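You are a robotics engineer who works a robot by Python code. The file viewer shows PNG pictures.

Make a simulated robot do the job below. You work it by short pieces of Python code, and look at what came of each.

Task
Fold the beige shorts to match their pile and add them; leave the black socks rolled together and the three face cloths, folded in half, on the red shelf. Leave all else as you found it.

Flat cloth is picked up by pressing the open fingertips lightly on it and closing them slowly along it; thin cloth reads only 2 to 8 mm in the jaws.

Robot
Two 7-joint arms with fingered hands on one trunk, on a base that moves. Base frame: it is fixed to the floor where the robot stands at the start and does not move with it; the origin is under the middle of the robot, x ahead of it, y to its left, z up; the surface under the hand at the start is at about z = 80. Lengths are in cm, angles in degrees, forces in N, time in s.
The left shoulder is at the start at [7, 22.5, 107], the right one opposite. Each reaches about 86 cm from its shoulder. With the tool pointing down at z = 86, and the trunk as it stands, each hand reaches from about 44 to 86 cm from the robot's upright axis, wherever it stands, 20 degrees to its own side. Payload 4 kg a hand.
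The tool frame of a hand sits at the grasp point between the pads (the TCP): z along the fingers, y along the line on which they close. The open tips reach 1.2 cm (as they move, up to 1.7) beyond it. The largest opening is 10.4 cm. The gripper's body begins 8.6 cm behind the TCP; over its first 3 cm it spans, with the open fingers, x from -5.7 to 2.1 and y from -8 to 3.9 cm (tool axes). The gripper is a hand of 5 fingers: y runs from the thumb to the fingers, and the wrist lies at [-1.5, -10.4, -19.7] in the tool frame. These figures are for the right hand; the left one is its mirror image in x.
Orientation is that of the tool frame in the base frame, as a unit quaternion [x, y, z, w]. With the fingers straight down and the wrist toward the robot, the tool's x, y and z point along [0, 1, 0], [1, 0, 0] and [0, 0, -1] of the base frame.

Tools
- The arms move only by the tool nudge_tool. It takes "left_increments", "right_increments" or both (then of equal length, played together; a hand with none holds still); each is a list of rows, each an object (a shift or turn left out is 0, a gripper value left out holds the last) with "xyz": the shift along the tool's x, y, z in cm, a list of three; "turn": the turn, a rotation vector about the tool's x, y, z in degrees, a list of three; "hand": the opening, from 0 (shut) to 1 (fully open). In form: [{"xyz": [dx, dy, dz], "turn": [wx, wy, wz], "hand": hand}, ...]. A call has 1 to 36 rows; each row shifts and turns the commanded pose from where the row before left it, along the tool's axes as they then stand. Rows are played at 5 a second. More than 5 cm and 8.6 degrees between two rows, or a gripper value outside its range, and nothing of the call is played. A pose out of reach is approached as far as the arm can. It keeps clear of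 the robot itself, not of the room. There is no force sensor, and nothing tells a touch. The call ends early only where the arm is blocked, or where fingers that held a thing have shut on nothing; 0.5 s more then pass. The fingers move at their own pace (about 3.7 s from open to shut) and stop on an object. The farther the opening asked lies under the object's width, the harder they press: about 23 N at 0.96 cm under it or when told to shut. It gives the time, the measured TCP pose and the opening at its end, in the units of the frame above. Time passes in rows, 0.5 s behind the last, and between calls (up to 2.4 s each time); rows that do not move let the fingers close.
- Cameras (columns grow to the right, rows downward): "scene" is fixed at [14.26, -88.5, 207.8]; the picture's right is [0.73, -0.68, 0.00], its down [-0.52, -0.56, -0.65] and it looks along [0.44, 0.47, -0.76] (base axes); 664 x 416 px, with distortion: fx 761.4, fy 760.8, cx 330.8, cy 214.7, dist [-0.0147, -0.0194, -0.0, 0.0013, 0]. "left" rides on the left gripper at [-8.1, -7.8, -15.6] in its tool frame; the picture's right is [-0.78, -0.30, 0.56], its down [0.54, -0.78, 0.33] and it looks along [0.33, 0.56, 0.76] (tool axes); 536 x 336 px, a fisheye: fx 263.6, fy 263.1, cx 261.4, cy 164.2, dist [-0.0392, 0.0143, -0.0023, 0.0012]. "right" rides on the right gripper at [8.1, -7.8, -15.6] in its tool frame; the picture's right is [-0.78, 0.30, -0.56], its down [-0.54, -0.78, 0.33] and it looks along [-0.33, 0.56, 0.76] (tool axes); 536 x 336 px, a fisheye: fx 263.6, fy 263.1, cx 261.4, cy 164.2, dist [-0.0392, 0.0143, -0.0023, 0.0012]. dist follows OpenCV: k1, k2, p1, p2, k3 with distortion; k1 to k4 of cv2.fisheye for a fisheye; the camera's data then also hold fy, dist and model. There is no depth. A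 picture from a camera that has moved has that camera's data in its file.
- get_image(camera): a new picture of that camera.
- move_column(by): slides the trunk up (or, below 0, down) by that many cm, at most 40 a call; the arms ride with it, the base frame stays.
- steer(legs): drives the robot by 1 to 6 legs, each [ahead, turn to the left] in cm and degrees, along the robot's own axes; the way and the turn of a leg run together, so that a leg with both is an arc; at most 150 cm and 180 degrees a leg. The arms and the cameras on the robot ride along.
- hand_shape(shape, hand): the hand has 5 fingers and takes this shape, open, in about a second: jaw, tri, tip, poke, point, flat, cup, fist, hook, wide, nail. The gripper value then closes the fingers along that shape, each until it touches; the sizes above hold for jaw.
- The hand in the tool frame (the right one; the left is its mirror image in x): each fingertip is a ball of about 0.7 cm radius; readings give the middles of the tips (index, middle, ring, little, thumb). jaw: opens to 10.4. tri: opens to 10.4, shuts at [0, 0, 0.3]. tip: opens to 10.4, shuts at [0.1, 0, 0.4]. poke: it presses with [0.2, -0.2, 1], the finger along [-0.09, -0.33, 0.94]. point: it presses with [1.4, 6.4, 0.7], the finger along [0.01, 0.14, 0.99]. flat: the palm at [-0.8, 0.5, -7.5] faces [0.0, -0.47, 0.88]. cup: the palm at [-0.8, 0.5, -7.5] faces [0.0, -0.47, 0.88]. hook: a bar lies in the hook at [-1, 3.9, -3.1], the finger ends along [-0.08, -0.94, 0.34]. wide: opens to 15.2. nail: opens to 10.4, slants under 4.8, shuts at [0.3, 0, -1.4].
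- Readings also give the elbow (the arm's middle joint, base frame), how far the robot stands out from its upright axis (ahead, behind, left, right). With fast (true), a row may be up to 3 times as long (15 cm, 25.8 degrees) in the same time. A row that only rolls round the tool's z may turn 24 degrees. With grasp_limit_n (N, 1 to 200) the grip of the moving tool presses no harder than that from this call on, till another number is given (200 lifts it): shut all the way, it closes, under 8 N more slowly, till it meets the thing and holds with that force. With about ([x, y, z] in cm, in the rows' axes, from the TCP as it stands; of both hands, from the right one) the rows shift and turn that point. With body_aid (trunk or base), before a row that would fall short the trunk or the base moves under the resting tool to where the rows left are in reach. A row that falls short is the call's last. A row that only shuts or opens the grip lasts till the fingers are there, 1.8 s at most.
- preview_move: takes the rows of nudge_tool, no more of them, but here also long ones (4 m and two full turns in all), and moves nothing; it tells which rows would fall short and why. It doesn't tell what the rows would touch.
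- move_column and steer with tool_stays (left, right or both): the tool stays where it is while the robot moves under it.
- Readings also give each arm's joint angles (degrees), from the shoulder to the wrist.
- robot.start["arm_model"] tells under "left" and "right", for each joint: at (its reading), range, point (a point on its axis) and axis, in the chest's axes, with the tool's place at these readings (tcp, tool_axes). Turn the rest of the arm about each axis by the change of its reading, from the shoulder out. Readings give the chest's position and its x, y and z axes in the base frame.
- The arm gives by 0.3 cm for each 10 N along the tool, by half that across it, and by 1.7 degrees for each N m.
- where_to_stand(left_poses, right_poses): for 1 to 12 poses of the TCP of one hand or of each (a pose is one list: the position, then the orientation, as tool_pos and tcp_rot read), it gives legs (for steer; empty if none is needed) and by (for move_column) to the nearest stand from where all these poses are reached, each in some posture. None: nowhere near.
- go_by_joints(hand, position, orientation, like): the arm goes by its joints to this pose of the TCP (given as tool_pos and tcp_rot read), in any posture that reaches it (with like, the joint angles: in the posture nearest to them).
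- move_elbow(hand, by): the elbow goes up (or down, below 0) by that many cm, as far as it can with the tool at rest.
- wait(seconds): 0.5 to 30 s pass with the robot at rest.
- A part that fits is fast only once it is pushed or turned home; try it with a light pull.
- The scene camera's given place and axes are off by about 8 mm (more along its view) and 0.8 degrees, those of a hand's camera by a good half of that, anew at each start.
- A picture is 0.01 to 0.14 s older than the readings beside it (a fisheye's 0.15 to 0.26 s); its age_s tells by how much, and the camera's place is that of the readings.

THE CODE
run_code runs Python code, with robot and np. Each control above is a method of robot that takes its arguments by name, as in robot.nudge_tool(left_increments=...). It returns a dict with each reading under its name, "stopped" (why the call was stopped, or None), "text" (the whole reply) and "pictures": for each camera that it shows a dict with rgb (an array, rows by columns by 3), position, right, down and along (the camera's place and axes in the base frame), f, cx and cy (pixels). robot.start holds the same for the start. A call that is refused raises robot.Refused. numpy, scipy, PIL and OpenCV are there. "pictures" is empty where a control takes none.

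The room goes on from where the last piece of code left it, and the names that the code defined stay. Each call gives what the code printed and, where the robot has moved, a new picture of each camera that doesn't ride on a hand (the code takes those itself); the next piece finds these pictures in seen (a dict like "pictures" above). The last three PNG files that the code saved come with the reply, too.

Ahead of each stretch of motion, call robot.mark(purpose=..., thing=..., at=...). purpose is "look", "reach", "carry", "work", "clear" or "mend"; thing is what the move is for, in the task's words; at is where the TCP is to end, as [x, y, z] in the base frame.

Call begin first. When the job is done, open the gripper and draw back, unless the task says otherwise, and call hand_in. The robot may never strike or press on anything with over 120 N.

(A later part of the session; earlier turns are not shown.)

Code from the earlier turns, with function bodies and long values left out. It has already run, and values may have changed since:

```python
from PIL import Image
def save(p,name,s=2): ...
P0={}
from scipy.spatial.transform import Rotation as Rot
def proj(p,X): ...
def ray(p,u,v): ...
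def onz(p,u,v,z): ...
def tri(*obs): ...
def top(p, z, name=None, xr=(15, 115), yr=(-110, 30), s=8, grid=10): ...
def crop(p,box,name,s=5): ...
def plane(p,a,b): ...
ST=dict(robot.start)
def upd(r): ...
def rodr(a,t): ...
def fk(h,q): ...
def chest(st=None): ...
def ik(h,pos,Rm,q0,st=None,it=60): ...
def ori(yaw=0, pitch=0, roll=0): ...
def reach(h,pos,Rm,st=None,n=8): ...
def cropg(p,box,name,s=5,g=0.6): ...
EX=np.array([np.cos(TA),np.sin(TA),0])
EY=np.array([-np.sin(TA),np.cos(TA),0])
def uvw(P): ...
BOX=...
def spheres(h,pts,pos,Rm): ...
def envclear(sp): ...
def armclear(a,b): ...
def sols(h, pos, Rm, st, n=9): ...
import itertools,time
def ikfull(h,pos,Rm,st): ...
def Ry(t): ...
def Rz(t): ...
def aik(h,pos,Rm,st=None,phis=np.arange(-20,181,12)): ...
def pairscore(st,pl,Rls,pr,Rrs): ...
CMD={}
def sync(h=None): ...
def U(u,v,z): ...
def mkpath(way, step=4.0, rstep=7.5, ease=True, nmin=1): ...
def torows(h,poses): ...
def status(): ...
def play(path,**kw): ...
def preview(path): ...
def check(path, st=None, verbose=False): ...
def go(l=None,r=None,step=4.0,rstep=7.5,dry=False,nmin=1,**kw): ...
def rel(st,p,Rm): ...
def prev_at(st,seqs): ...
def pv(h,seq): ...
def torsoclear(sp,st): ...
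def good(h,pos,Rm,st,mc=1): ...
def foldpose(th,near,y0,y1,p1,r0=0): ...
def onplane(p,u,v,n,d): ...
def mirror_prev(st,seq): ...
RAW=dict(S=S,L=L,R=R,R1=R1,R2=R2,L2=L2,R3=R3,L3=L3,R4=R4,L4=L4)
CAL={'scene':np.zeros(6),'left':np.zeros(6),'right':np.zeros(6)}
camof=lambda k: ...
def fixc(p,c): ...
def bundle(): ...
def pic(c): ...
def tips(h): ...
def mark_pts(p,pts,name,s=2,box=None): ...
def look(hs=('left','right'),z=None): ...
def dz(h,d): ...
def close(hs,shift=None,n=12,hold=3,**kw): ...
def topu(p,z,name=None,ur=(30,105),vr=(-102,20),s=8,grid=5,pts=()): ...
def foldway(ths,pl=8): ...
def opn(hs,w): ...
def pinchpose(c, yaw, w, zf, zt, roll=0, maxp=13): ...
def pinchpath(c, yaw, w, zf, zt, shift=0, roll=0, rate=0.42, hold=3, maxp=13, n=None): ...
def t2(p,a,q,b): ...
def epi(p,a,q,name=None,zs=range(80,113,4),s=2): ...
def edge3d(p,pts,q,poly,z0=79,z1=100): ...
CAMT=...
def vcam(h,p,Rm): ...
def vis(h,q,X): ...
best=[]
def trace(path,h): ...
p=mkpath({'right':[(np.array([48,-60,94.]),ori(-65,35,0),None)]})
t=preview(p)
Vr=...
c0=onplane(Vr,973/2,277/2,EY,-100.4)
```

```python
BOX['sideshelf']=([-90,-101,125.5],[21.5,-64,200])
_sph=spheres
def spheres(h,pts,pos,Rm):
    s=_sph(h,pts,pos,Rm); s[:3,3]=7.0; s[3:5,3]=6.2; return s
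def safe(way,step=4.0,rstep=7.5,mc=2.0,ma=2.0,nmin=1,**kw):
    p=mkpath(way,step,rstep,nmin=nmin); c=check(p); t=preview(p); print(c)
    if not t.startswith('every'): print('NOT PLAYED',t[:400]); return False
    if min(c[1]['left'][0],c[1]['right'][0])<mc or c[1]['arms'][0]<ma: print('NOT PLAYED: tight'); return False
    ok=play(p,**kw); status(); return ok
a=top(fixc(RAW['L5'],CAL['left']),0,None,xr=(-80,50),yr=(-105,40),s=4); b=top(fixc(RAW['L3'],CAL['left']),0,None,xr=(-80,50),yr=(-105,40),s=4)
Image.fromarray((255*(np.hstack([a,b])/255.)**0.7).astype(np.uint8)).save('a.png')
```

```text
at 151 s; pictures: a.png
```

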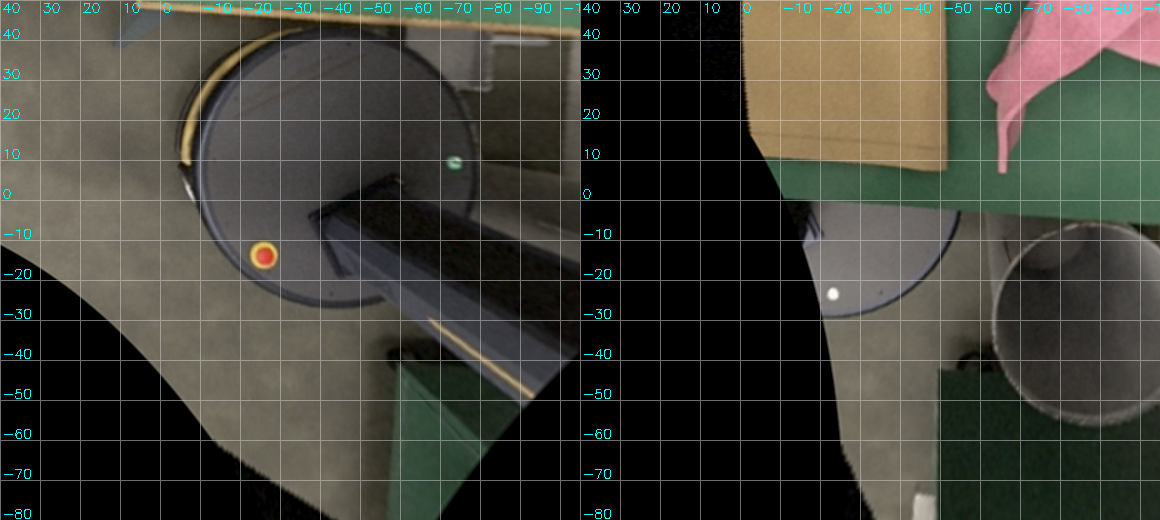

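```python
robot.mark(purpose='mend',thing='beige shorts',at=ST['left_tool_pos'])
r=upd(robot.steer(legs=[[-17,0],[0,15]],tool_stays='left')); print(r['stopped']); sync(); status()
l=[(U(58,-12,112),ori(-15,18,-14),0),(U(56,-6,124),ori(-8,25,-18),0)]
r_=[(U(50,-42,100),ori(-25,20,25),None),(U(54,-36,106),ori(-3,10,60),10.4)]
p=mkpath({'left':l,'right':r_},step=3); print(check(p),trace(p,'right'),trace(p,'left'),preview(p)[:300])
```

```text
None
left [ 60.06 -22.22 100.18] err [0. 0. 0.] 0.0 w 0.55 elbow [32.3, 13.2, 112.1] q [61.0, 30.0, -65.0, 95.0, 43.0, -58.0, 44.0]
right [ 38.97 -45.09  93.93] err [0. 0. 0.] 0.0 w 9.55 elbow [9.7, -56.1, 94.8] q [10.0, 21.0, -54.0, 124.0, -57.0, -115.0, 75.0]
base [-2.73, -23.03, -2.4] chest [-2.53, -22.84, 125.48] t 157.7
(14, {'left': (7.9, 'red', 1), 'right': (3.9, 'sideshelf', 12), 'arms': (13.0, 0)}, {'left': [27.0, 24.0, 120.0], 'right': [13.0, -72.0, 108.0]}) ([[10.0, -57.0, 95.0], [10.0, -60.0, 97.0], [10.0, -64.0, 99.0], [9.0, -68.0, 102.0], [9.0, -70.0, 104.0], [11.0, -72.0, 106.0], [13.0, -72.0, 108.0], [13.0, -72.0, 108.0]], array([ 27.,  53., -33., 111.,  77., -29.,  45.])) ([[32.0, 14.0, 112.0], [31.0, 16.0, 113.0], [30.0, 19.0, 115.0], [29.0, 20.0, 116.0], [28.0, 22.0, 117.0], [27.0, 23.0, 119.0], [27.0, 24.0, 120.0], [27.0, 24.0, 120.0]], array([ 72.,  54., -46., 119.,  55., -69.,  56.])) every row is in reach
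left fingertips at the last pose, as now bent (base frame): [[56.8, -9.6, 124.4], [56.9, -8.1, 123.8], [56.7, -6.4, 123.5], [56.9, -4.7, 124.2], [55.3, -8.9, 123.9]]
right fingertips at the last pose, as now bent (base frame): [[57.7, -38.5, 107.4], [58.0, -39.3, 105.9], [58.2,
at 158 s; pictures: scene
```

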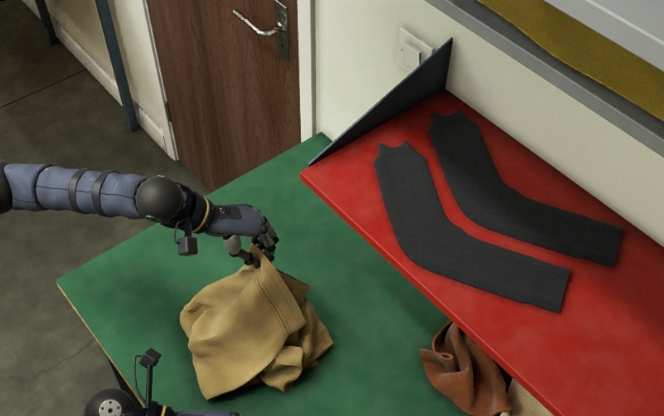

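```python
l=[(U(58,-9,111),ori(-15,18,-14),0),(U(56,0,123),ori(-8,25,-18),0)]
r_=[(U(48,-38,99),ori(-25,20,20),None),(U(54,-29,104),ori(-3,10,50),10.4)]
if safe({'left':l,'right':r_},step=3,mc=4):
    V=look(); cropg(pic('scene'),(90,90,330,340),'c.png',4,0.8)
```

```text
(13, {'left': (8.3, 'red', 0), 'right': (7.7, 'sideshelf', 11), 'arms': (13.1, 0)}, {'left': [22.0, 28.0, 121.0], 'right': [16.0, -65.0, 102.0]})
left [ 55.89  -2.95 123.02] err [-0.03  0.03  0.02] 0.4 w 0.35 elbow [21.8, 27.7, 120.9] q [68.0, 64.0, -44.0, 118.0, 63.0, -60.0, 48.0]
right [ 52.37 -31.81 104.09] err [-0.01  0.02  0.09] 0.3 w 9.55 elbow [15.8, -62.1, 99.6] q [23.0, 30.0, -24.0, 115.0, 46.0, -53.0, 51.0]
base [-2.73, -23.03, -2.4] chest [-2.53, -22.81, 125.43] t 163.2
at 164 s; pictures: scene, a.png, b.png, c.png
```

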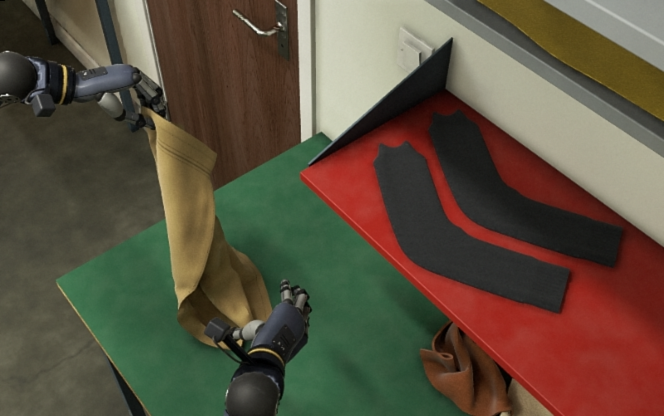

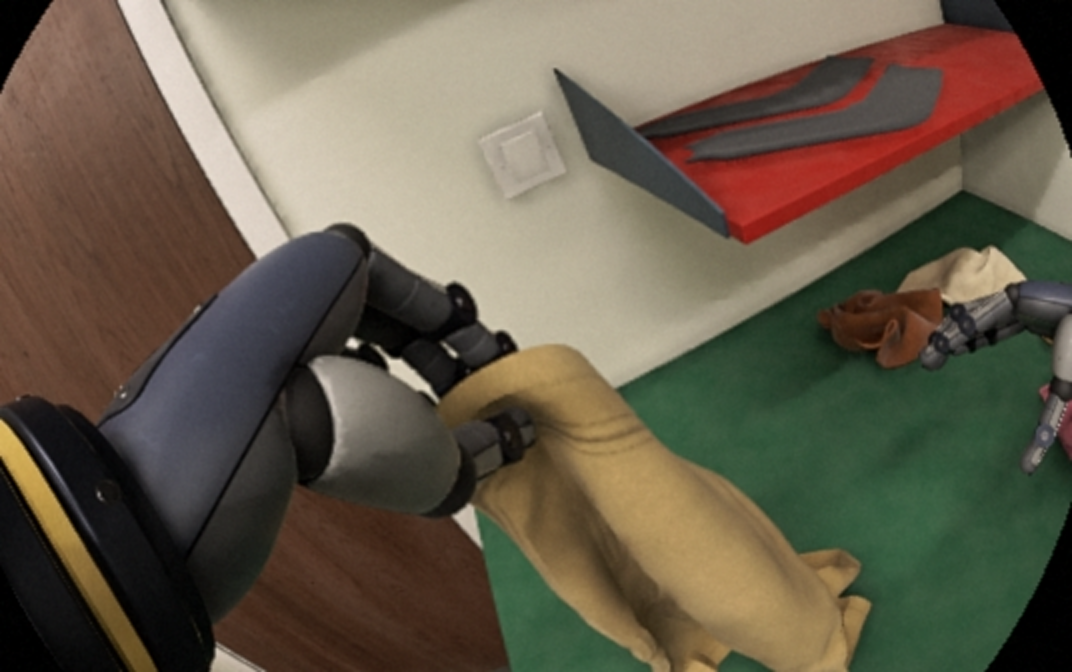

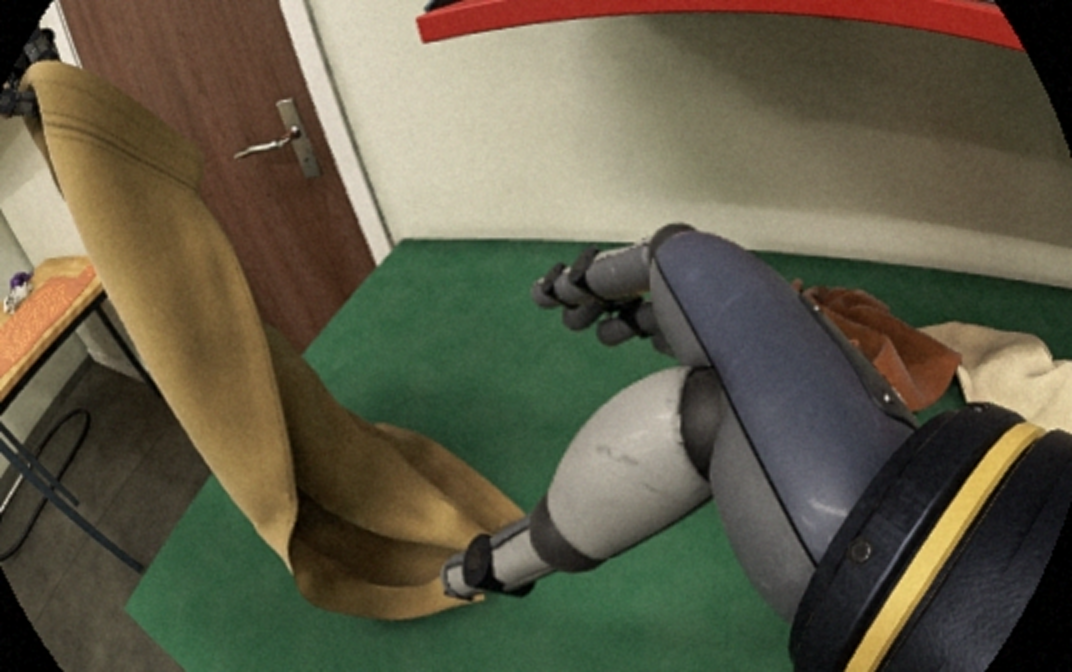

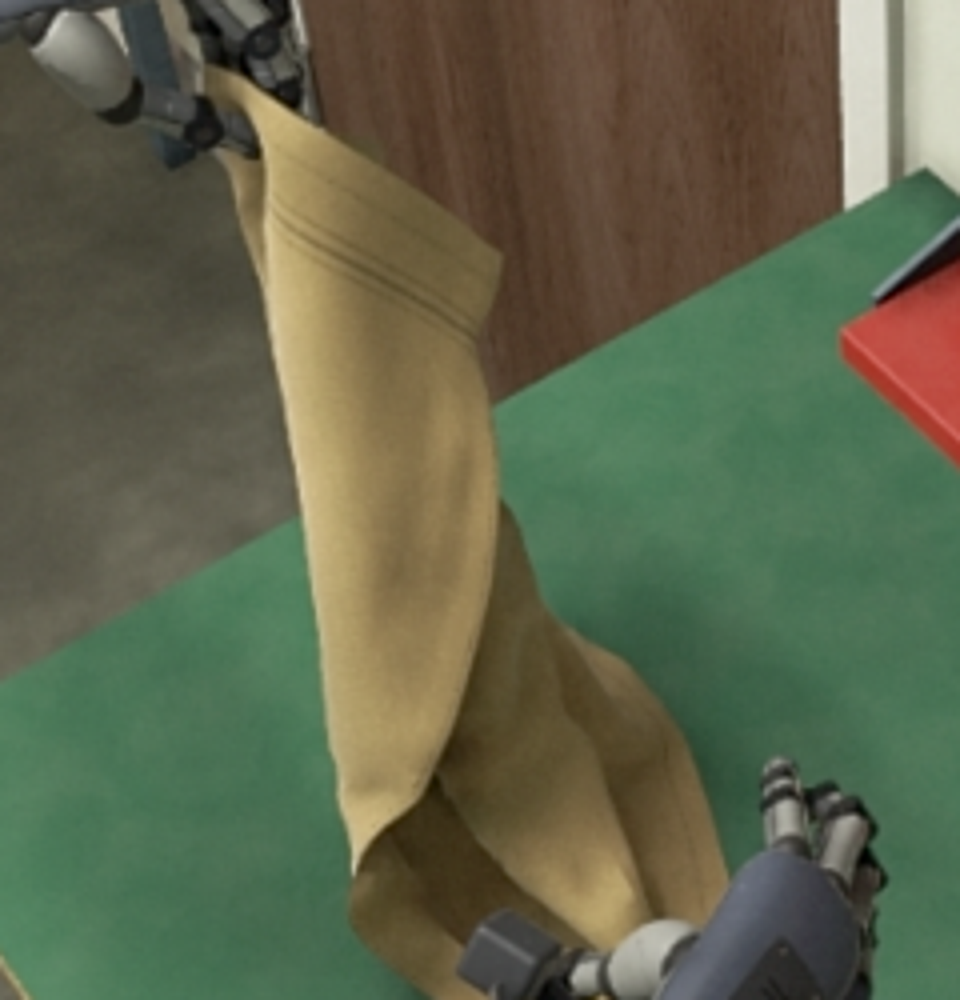

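```python
Vl,Vr=V['left'],V['right']; Sn=pic('scene')
print(t2(Sn,(431,307.5),Vr,(203,152)), t2(Sn,(418.5,350),Vr,(198,192)), t2(Sn,(341,240),Vr,(80,68)),t2(Sn,(358,617),Vr,(291,566)))
cropg(Vr,(0,10,160,200),'a.png',5,0.7); cropg(Vl,(200,150,440,336),'b.png',4,0.7)
```

```text
(array([ 64.6,  -3.3, 113.3]), 0.02) (array([ 61.6,  -5.2, 111.5]), 0.03) (array([ 58.8,  -1.4, 123.3]), 0.34) (array([ 48.2, -11. ,  89.9]), 0.22)
at 167 s; pictures: a.png, b.png
```

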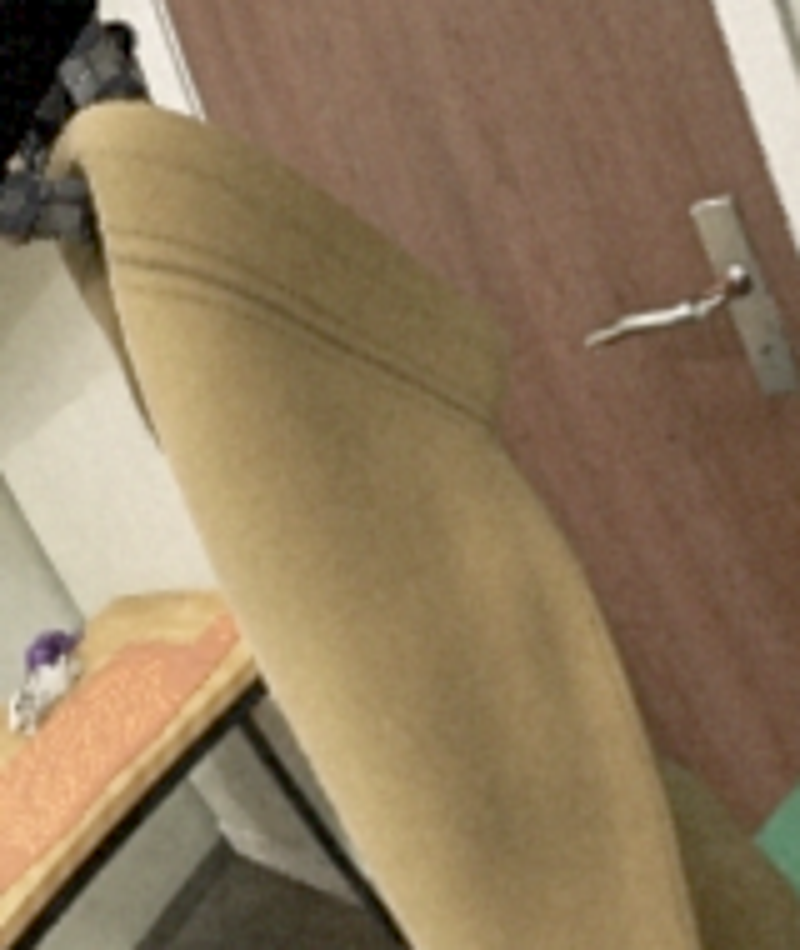

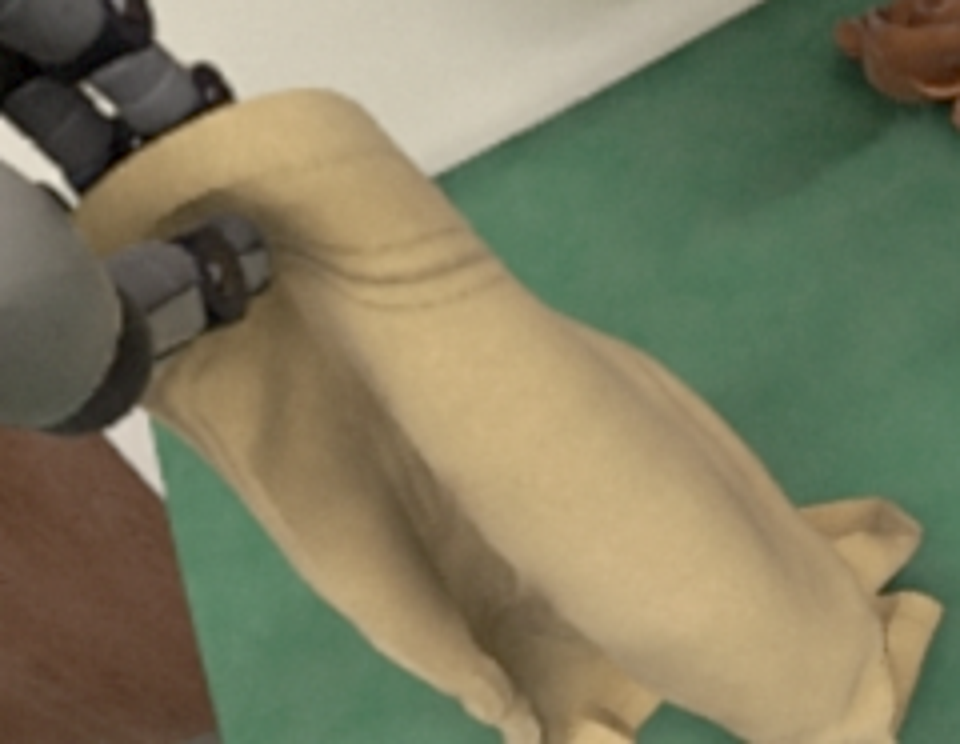

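```python
l=[(U(55,1,122),ori(-72,15,-12),0)]
r_=[(U(56,-23,110),ori(0,5,55),10.4)]
if safe({'left':l,'right':r_},step=3,rstep=6,mc=4):
    V=look(); Sn=pic('scene'); cropg(Sn,(70,70,310,340),'c.png',4,0.8)
```

```text
(12, {'left': (22.9, 'red', 11), 'right': (9.2, 'sideshelf', 0), 'arms': (27.5, 11)}, {'left': [30.0, 21.0, 122.0], 'right': [23.0, -58.0, 101.0]})
left [ 54.94  -1.93 122.04] err [-0.04 -0.    0.04] 0.2 w 0.35 elbow [30.1, 21.0, 121.4] q [77.0, 46.0, -42.0, 74.0, 113.0, -92.0, -35.0]
right [ 54.64 -25.92 110.08] err [-0.06  0.03  0.08] 0.1 w 9.55 elbow [22.7, -57.8, 101.5] q [36.0, 22.0, -27.0, 109.0, 50.0, -62.0, 57.0]
base [-2.73, -23.03, -2.4] chest [-2.53, -22.77, 125.44] t 171.9
at 173 s; pictures: scene, a.png, b.png, c.png
```

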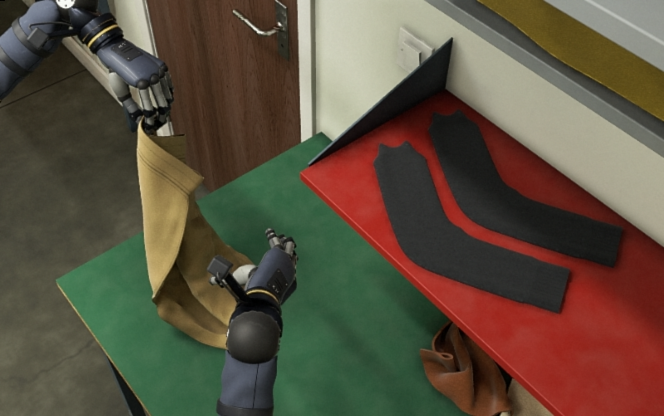

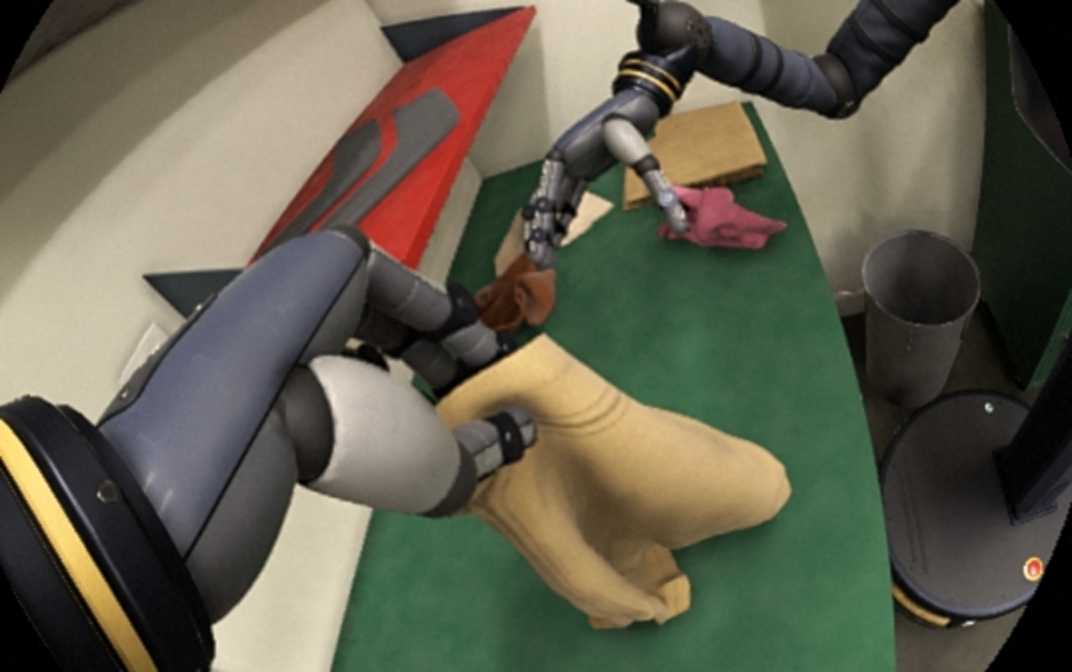

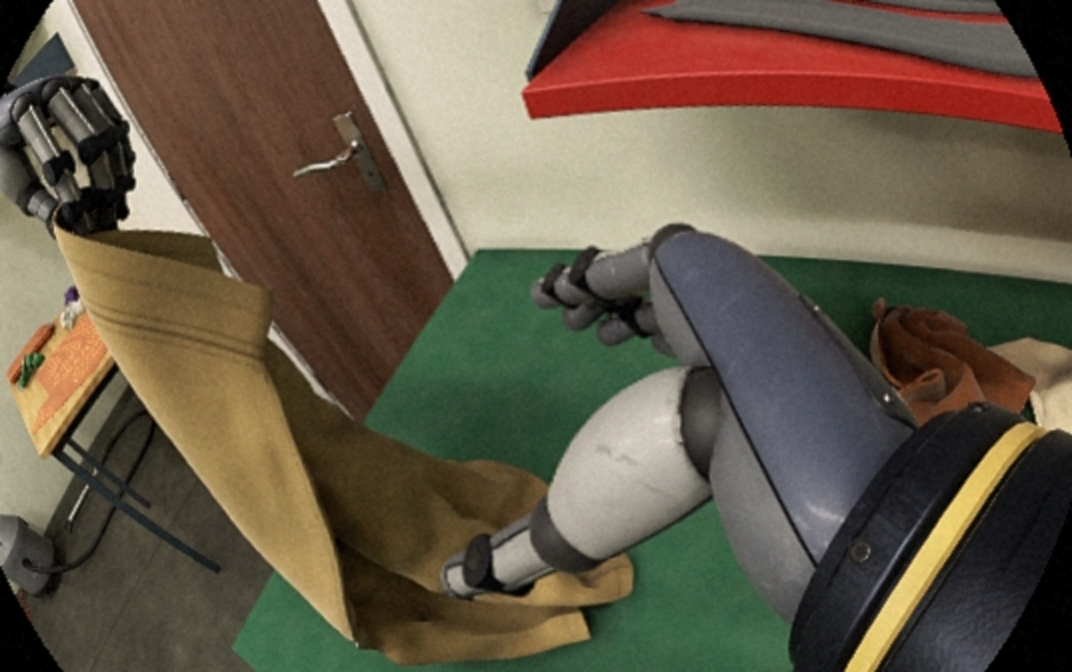

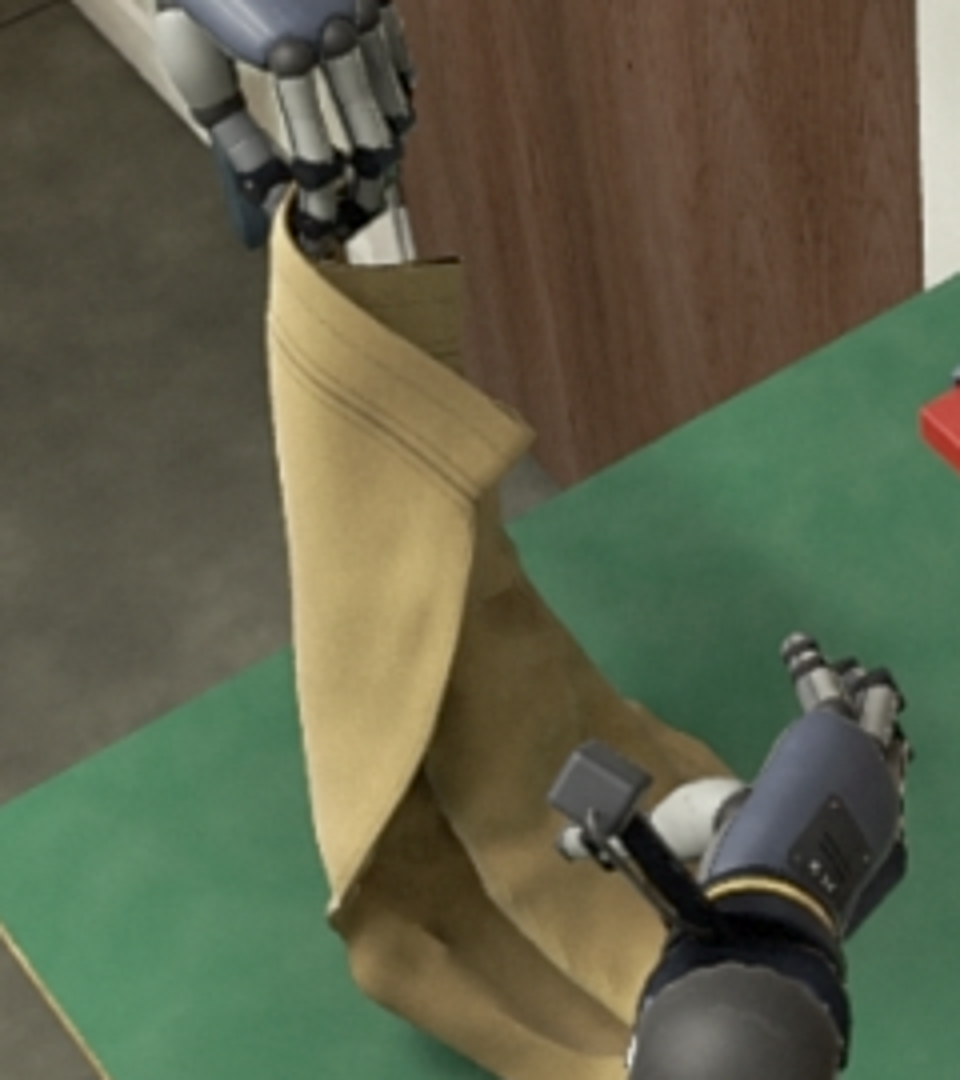

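```python
Vl,Vr=V['left'],V['right']
sc=lambda x,y:(2*(70+x/4),2*(70+y/4))
print('A top',t2(Sn,sc(537,434),Vr,(269,288)),'A seam',t2(Sn,sc(476,502),Vr,(262,360)),'B top',t2(Sn,sc(461,259),Vr,(211,238)))
print('V',t2(Sn,sc(312,262),Vr,(85,236)))
```

```text
A top (array([ 59.7,  -6.7, 113. ]), 0.08) A seam (array([ 56.9,  -5.7, 109.9]), 0.02) B top (array([ 62.4,   2.3, 115.1]), 0.13)
V (array([ 54.5,  -0.6, 121.9]), 0.13)
at 173 s; pictures: none, as the robot has not moved
```

```python
for pos in [(46,2,122),(50,-2,120),(42,5,122)]:
  for yw,pt,rl in [(-125,0,0),(-125,0,15),(-140,0,20),(-140,-15,20)]:
    G=good('left',U(*pos),ori(yw,pt,rl),None,2)
    p=mkpath({'left':[(U(*pos),ori(yw,pt,rl),0)]},3,6)
    print(pos,yw,pt,rl,len(G),preview(p)[:70].replace('\n',' '),trace(p,'left')[1])
```

```text
(46, 2, 122) -125 0 0 6 every row is in reach left fingertips at the last pose, as now bent (b [  89.   46.  -58.   81.  125. -114.  -70.]
(46, 2, 122) -125 0 15 6 every row is in reach left fingertips at the last pose, as now bent (b [  76.   49.  -38.   91.  118. -110.  -73.]
(46, 2, 122) -140 0 20 7 every row is in reach left fingertips at the last pose, as now bent (b [  77.   48.  -40.   87.  122. -114.  -88.]
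(46, 2, 122) -140 -15 20 6 every row is in reach left fingertips at the last pose, as now bent (b [  79.   48.  -40.   97.  112. -114.  -88.]
(50, -2, 120) -125 0 0 6 every row is in reach left fingertips at the last pose, as now bent (b [  86.   37.  -55.   74.  117. -114.  -71.]
(50, -2, 120) -125 0 15 6 every row is in reach left fingertips at the last pose, as now bent (b [  77.   42.  -42.   85.  113. -107.  -75.]
(50, -2, 120) -140 0 20 7 every row is in reach left fingertips at the last pose, as now bent (b [  77.   39.  -40.   81.  115. -113.  -90.]
(50, -2, 120) -140 -15 20 7 every row is in reach left fingertips at the last pose, as now bent (b [  79.   41.  -44.   91.  106. -111.  -90.]
(42, 5, 122) -125 0 0 6 every row is in reach left fingertips at the last pose, as now bent (b [  87.   55.  -56.   90.  129. -114.  -69.]
(42, 5, 122) -125 0 15 7 every row is in reach left fingertips at the last pose, as now bent (b [  72.   57.  -34.   98.  123. -110.  -72.]
(42, 5, 122) -140 0 20 7 every row is in reach left fingertips at the last pose, as now bent (b [  74.   56.  -37.   95.  128. -114.  -88.]
(42, 5, 122) -140 -15 20 7 every row is in reach left fingertips at the last pose, as now bent (b [  76.   57.  -36.  104.  118. -114.  -88.]
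at 177 s; pictures: scene
```

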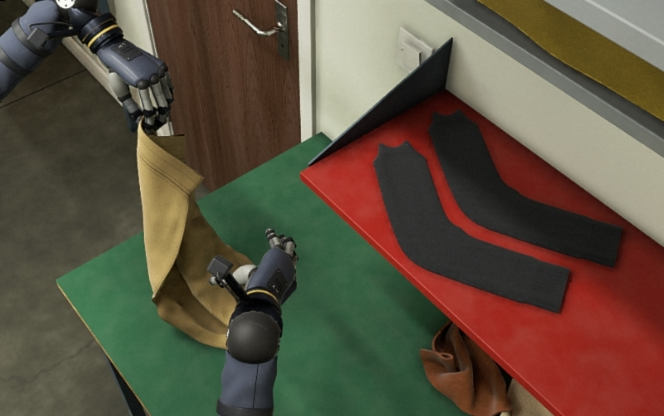

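```python
if safe({'left':[(U(49,-1,122),ori(-135,0,15),0)]},step=3,rstep=6,mc=4):
    V=look(); Sn=pic('scene'); cropg(Sn,(70,90,310,360),'c.png',4,0.8)
```

```text
(13, {'left': (22.9, 'red', 0), 'right': (9.4, 'red', 0), 'arms': (24.0, 12)}, {'left': [32.0, 19.0, 123.0], 'right': [23.0, -58.0, 101.0]})
left [ 48.89  -3.57 122.02] err [0.01 0.04 0.02] 0.2 w 0.31 elbow [31.0, 20.4, 125.4] q [87.0, 45.0, -56.0, 81.0, 124.0, -108.0, -86.0]
right [ 54.71 -25.93 110.04] err [0.01 0.02 0.04] 0.2 w 9.55 elbow [22.7, -57.8, 101.5] q [36.0, 22.0, -27.0, 109.0, 50.0, -62.0, 57.0]
base [-2.73, -23.03, -2.4] chest [-2.5, -22.8, 125.45] t 182.2
at 183 s; pictures: scene, a.png, b.png, c.png
```

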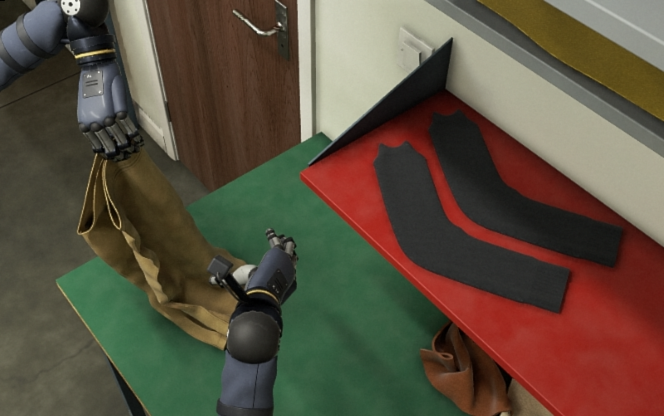

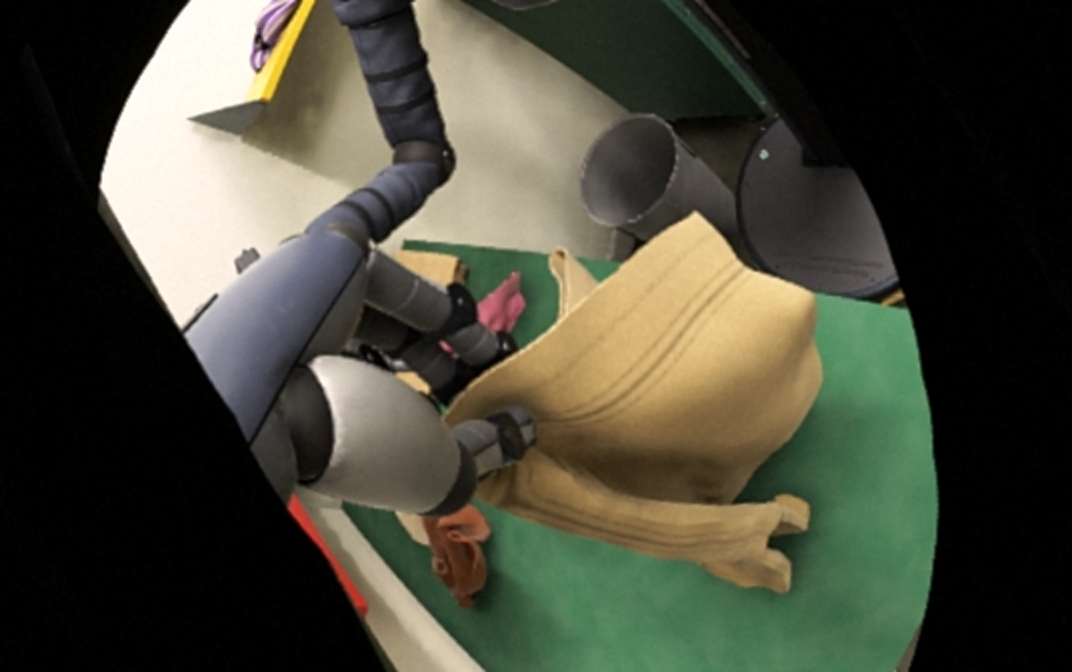

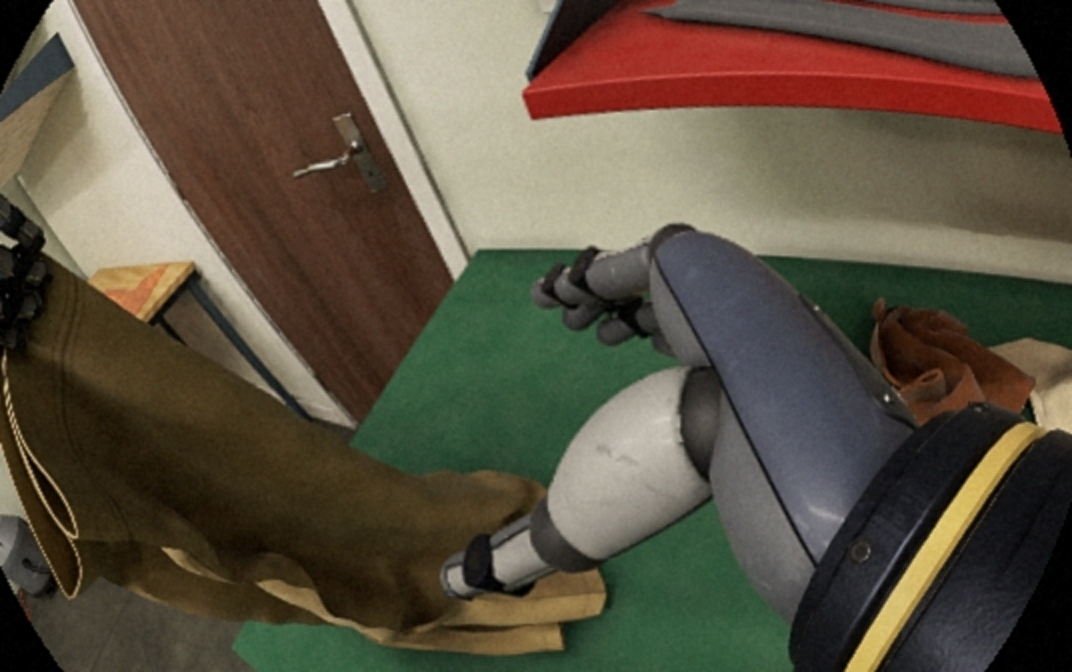

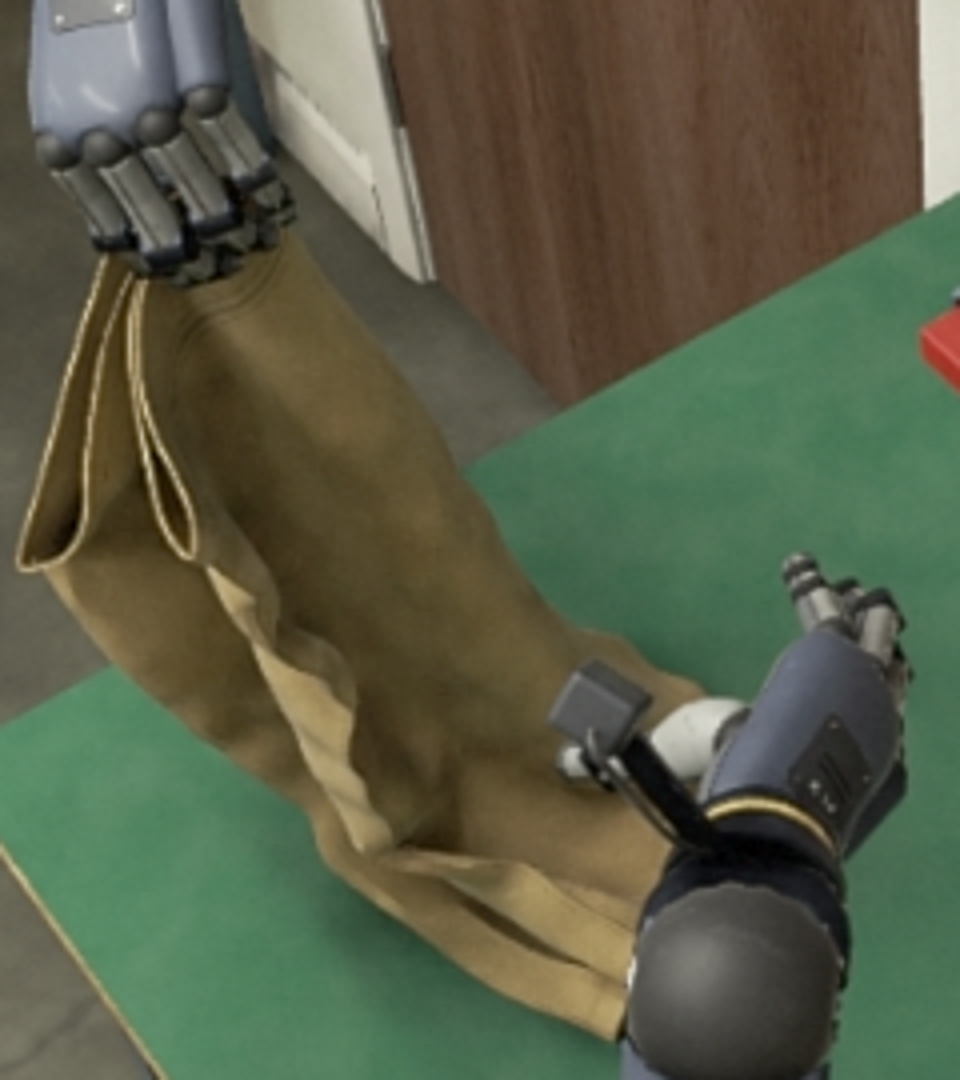

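```python
Vl,Vr=V['left'],V['right']
def t3(*o):
    X,e=tri(*[(p,a[0]/2-.25,a[1]/2-.25) for p,a in o]); return uvw(X).round(1),e
sc=lambda x,y:(2*(70+x/4),2*(90+y/4))
print('A top',t3((Sn,sc(22,566)),(Vr,(72,595)),(Vl,(697,212))),'B top',t3((Sn,sc(190,556)),(Vr,(76,535)),(Vl,(558,250))))
print('A seam',t2(Vl,(748,268),Vr,(103,577)),'mid',t2(Sn,sc(105,260),Vr,(2,400)),t2(Sn,sc(135,330),Vr,(12,410)))
print('side shelf',uvw(onplane(Vl,268/2,103/2,EX,20.9)).round(1),uvw(onplane(Vl,243/2,136/2,EX,20.9)).round(1))
```

```text
A top (array([ 37.8,  -2.2, 111.1]), [0.54, 0.73, 0.48]) B top (array([ 42.1,  -8.5, 114.8]), [0.38, 0.65, 1.0])
A seam (array([ 39.6,  -0.4, 108.2]), 0.14) mid (array([ 45.3,   2.6, 119.5]), 1.08) (array([ 45.1,  -0.8, 119. ]), 0.49)
side shelf [ 20.9 -75.  124.8] [  20.9 -107.4  124.3]
at 183 s; pictures: none, as the robot has not moved
```

```python
if safe({'left':[(U(51,-2,122),ori(-98,0,10),0)],'right':[(U(50,-27,112),ori(-8,3,50),None)]},step=3,rstep=5,mc=4):
    V=look(); Sn=pic('scene'); cropg(Sn,(70,90,310,360),'c.png',4,0.8)
```

```text
(9, {'left': (23.3, 'red', 8), 'right': (9.2, 'sideshelf', 7), 'arms': (23.9, 0)}, {'left': [29.0, 22.0, 126.0], 'right': [20.0, -61.0, 101.0]})
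left [ 50.83  -4.7  122.02] err [0.01 0.01 0.02] 0.2 w 0.31 elbow [29.1, 22.4, 126.0] q [89.0, 50.0, -59.0, 90.0, 114.0, -90.0, -52.0]
right [ 48.48 -29.64 112.05] err [-0.01 -0.02  0.05] 0.3 w 9.55 elbow [20.4, -60.69, 101.5] q [33.0, 27.0, -24.0, 127.0, 42.0, -76.0, 72.0]
base [-2.73, -23.03, -2.4] chest [-2.51, -22.8, 125.44] t 188.8
at 190 s; pictures: scene, a.png, b.png, c.png
```

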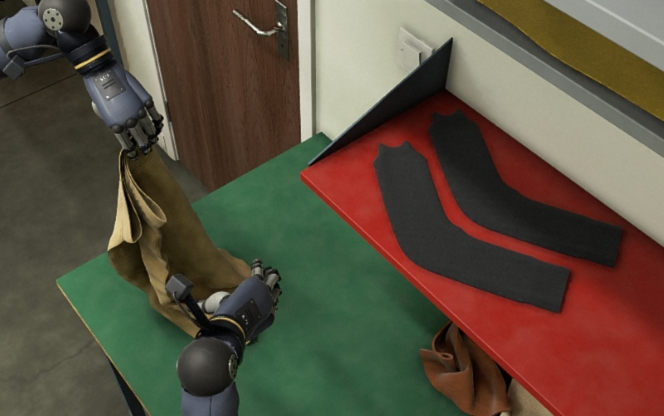

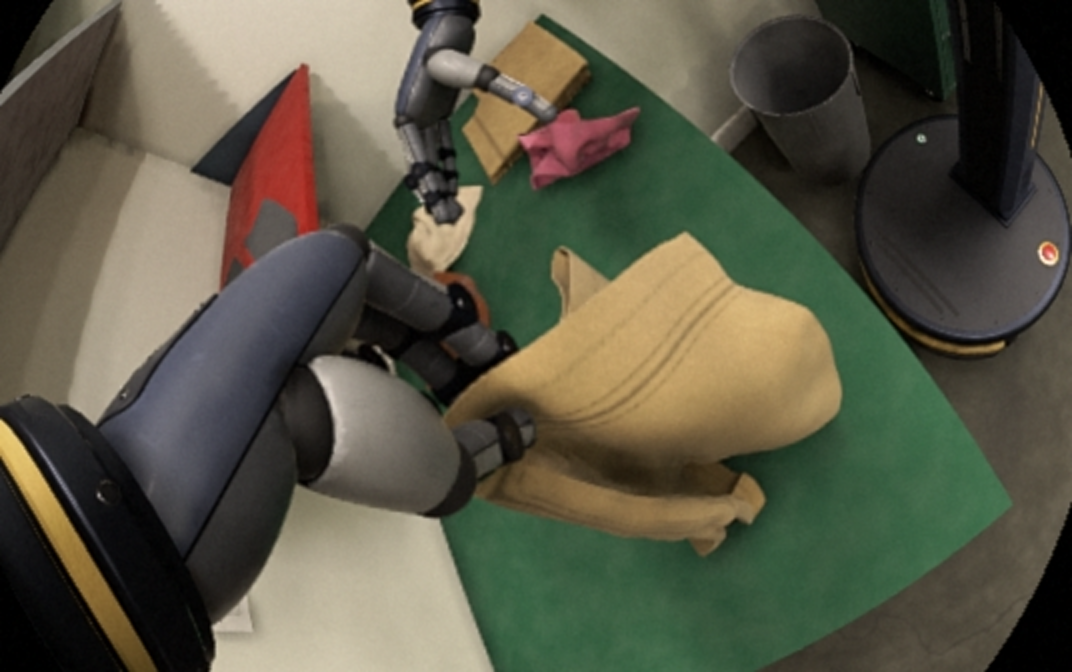

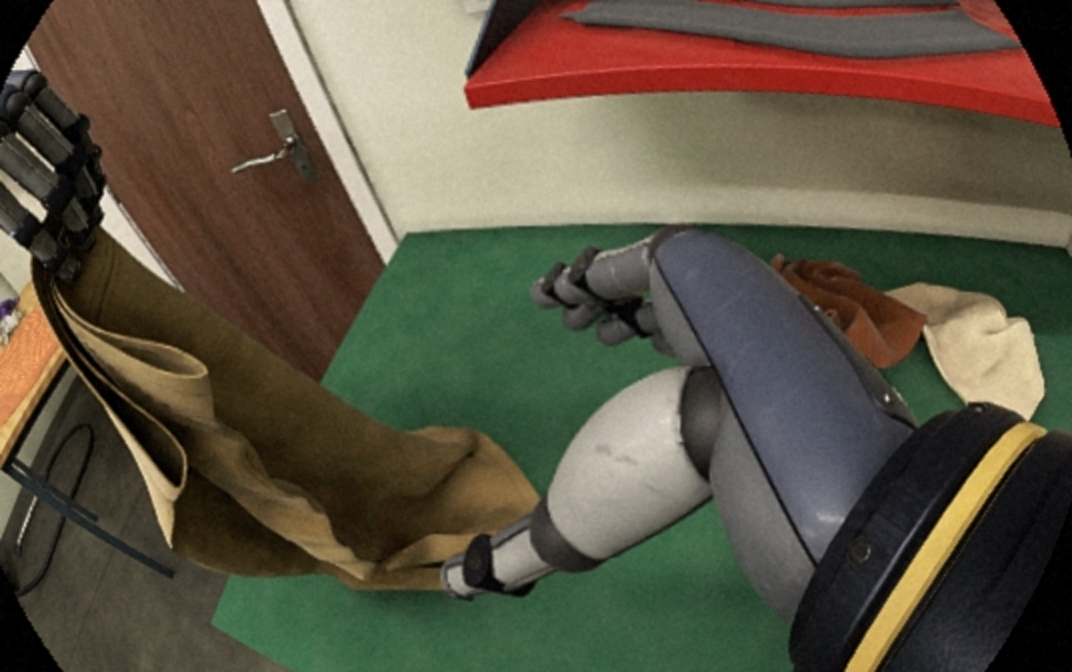

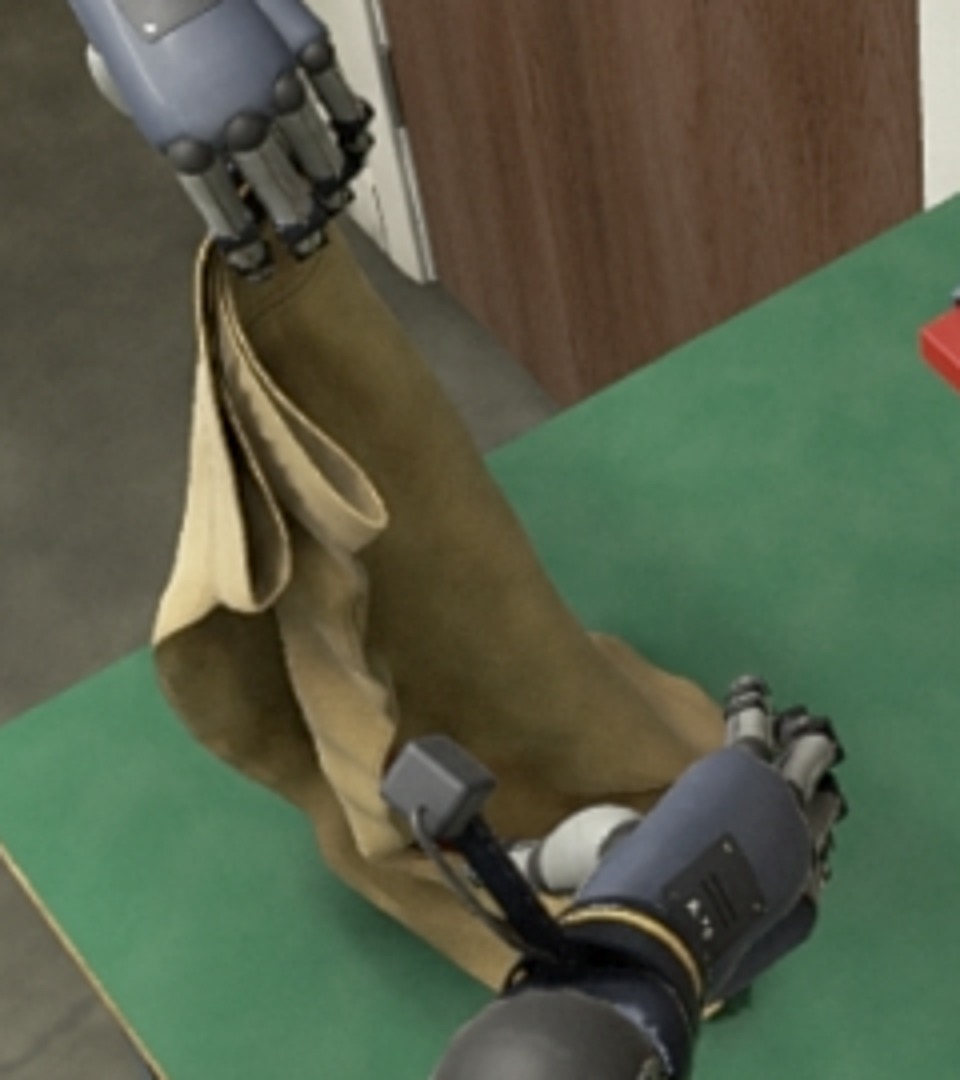

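```python
import inspect
status()
```

```text
left [ 50.83  -4.7  122.02] err [0.01 0.01 0.02] 0.2 w 0.31 elbow [29.1, 22.4, 126.0] q [89.0, 50.0, -59.0, 90.0, 114.0, -90.0, -52.0]
right [ 48.48 -29.64 112.05] err [-0.01 -0.02  0.05] 0.3 w 9.55 elbow [20.4, -60.69, 101.5] q [33.0, 27.0, -24.0, 127.0, 42.0, -76.0, 72.0]
base [-2.73, -23.03, -2.4] chest [-2.51, -22.8, 125.44] t 188.8
at 190 s; pictures: none, as the robot has not moved
```

```python
V=look(('left','right','scene'))
Sn=V['scene']
sc=lambda x,y:(2*(70+x/4),2*(90+y/4))
print(t3((Sn,sc(250,610)),(V['right'],(180,495)),(V['left'],(686,233))))
print(t3((Sn,sc(385,520)),(V['right'],(207,372)),(V['left'],(560,248))))
print(uvw(tips('left')[0]),uvw(tips('left')[4]))
```

```text
(array([ 43.6, -10. , 111.4]), [0.35, 0.38, 0.5])
(array([ 48.9, -12.6, 115.1]), [0.43, 0.27, 0.48])
[ 50.2132509   -3.13333287 121.38232861] [ 50.897408    -1.62782782 121.79120951]
at 194 s; pictures: a.png, b.png, c.png
```

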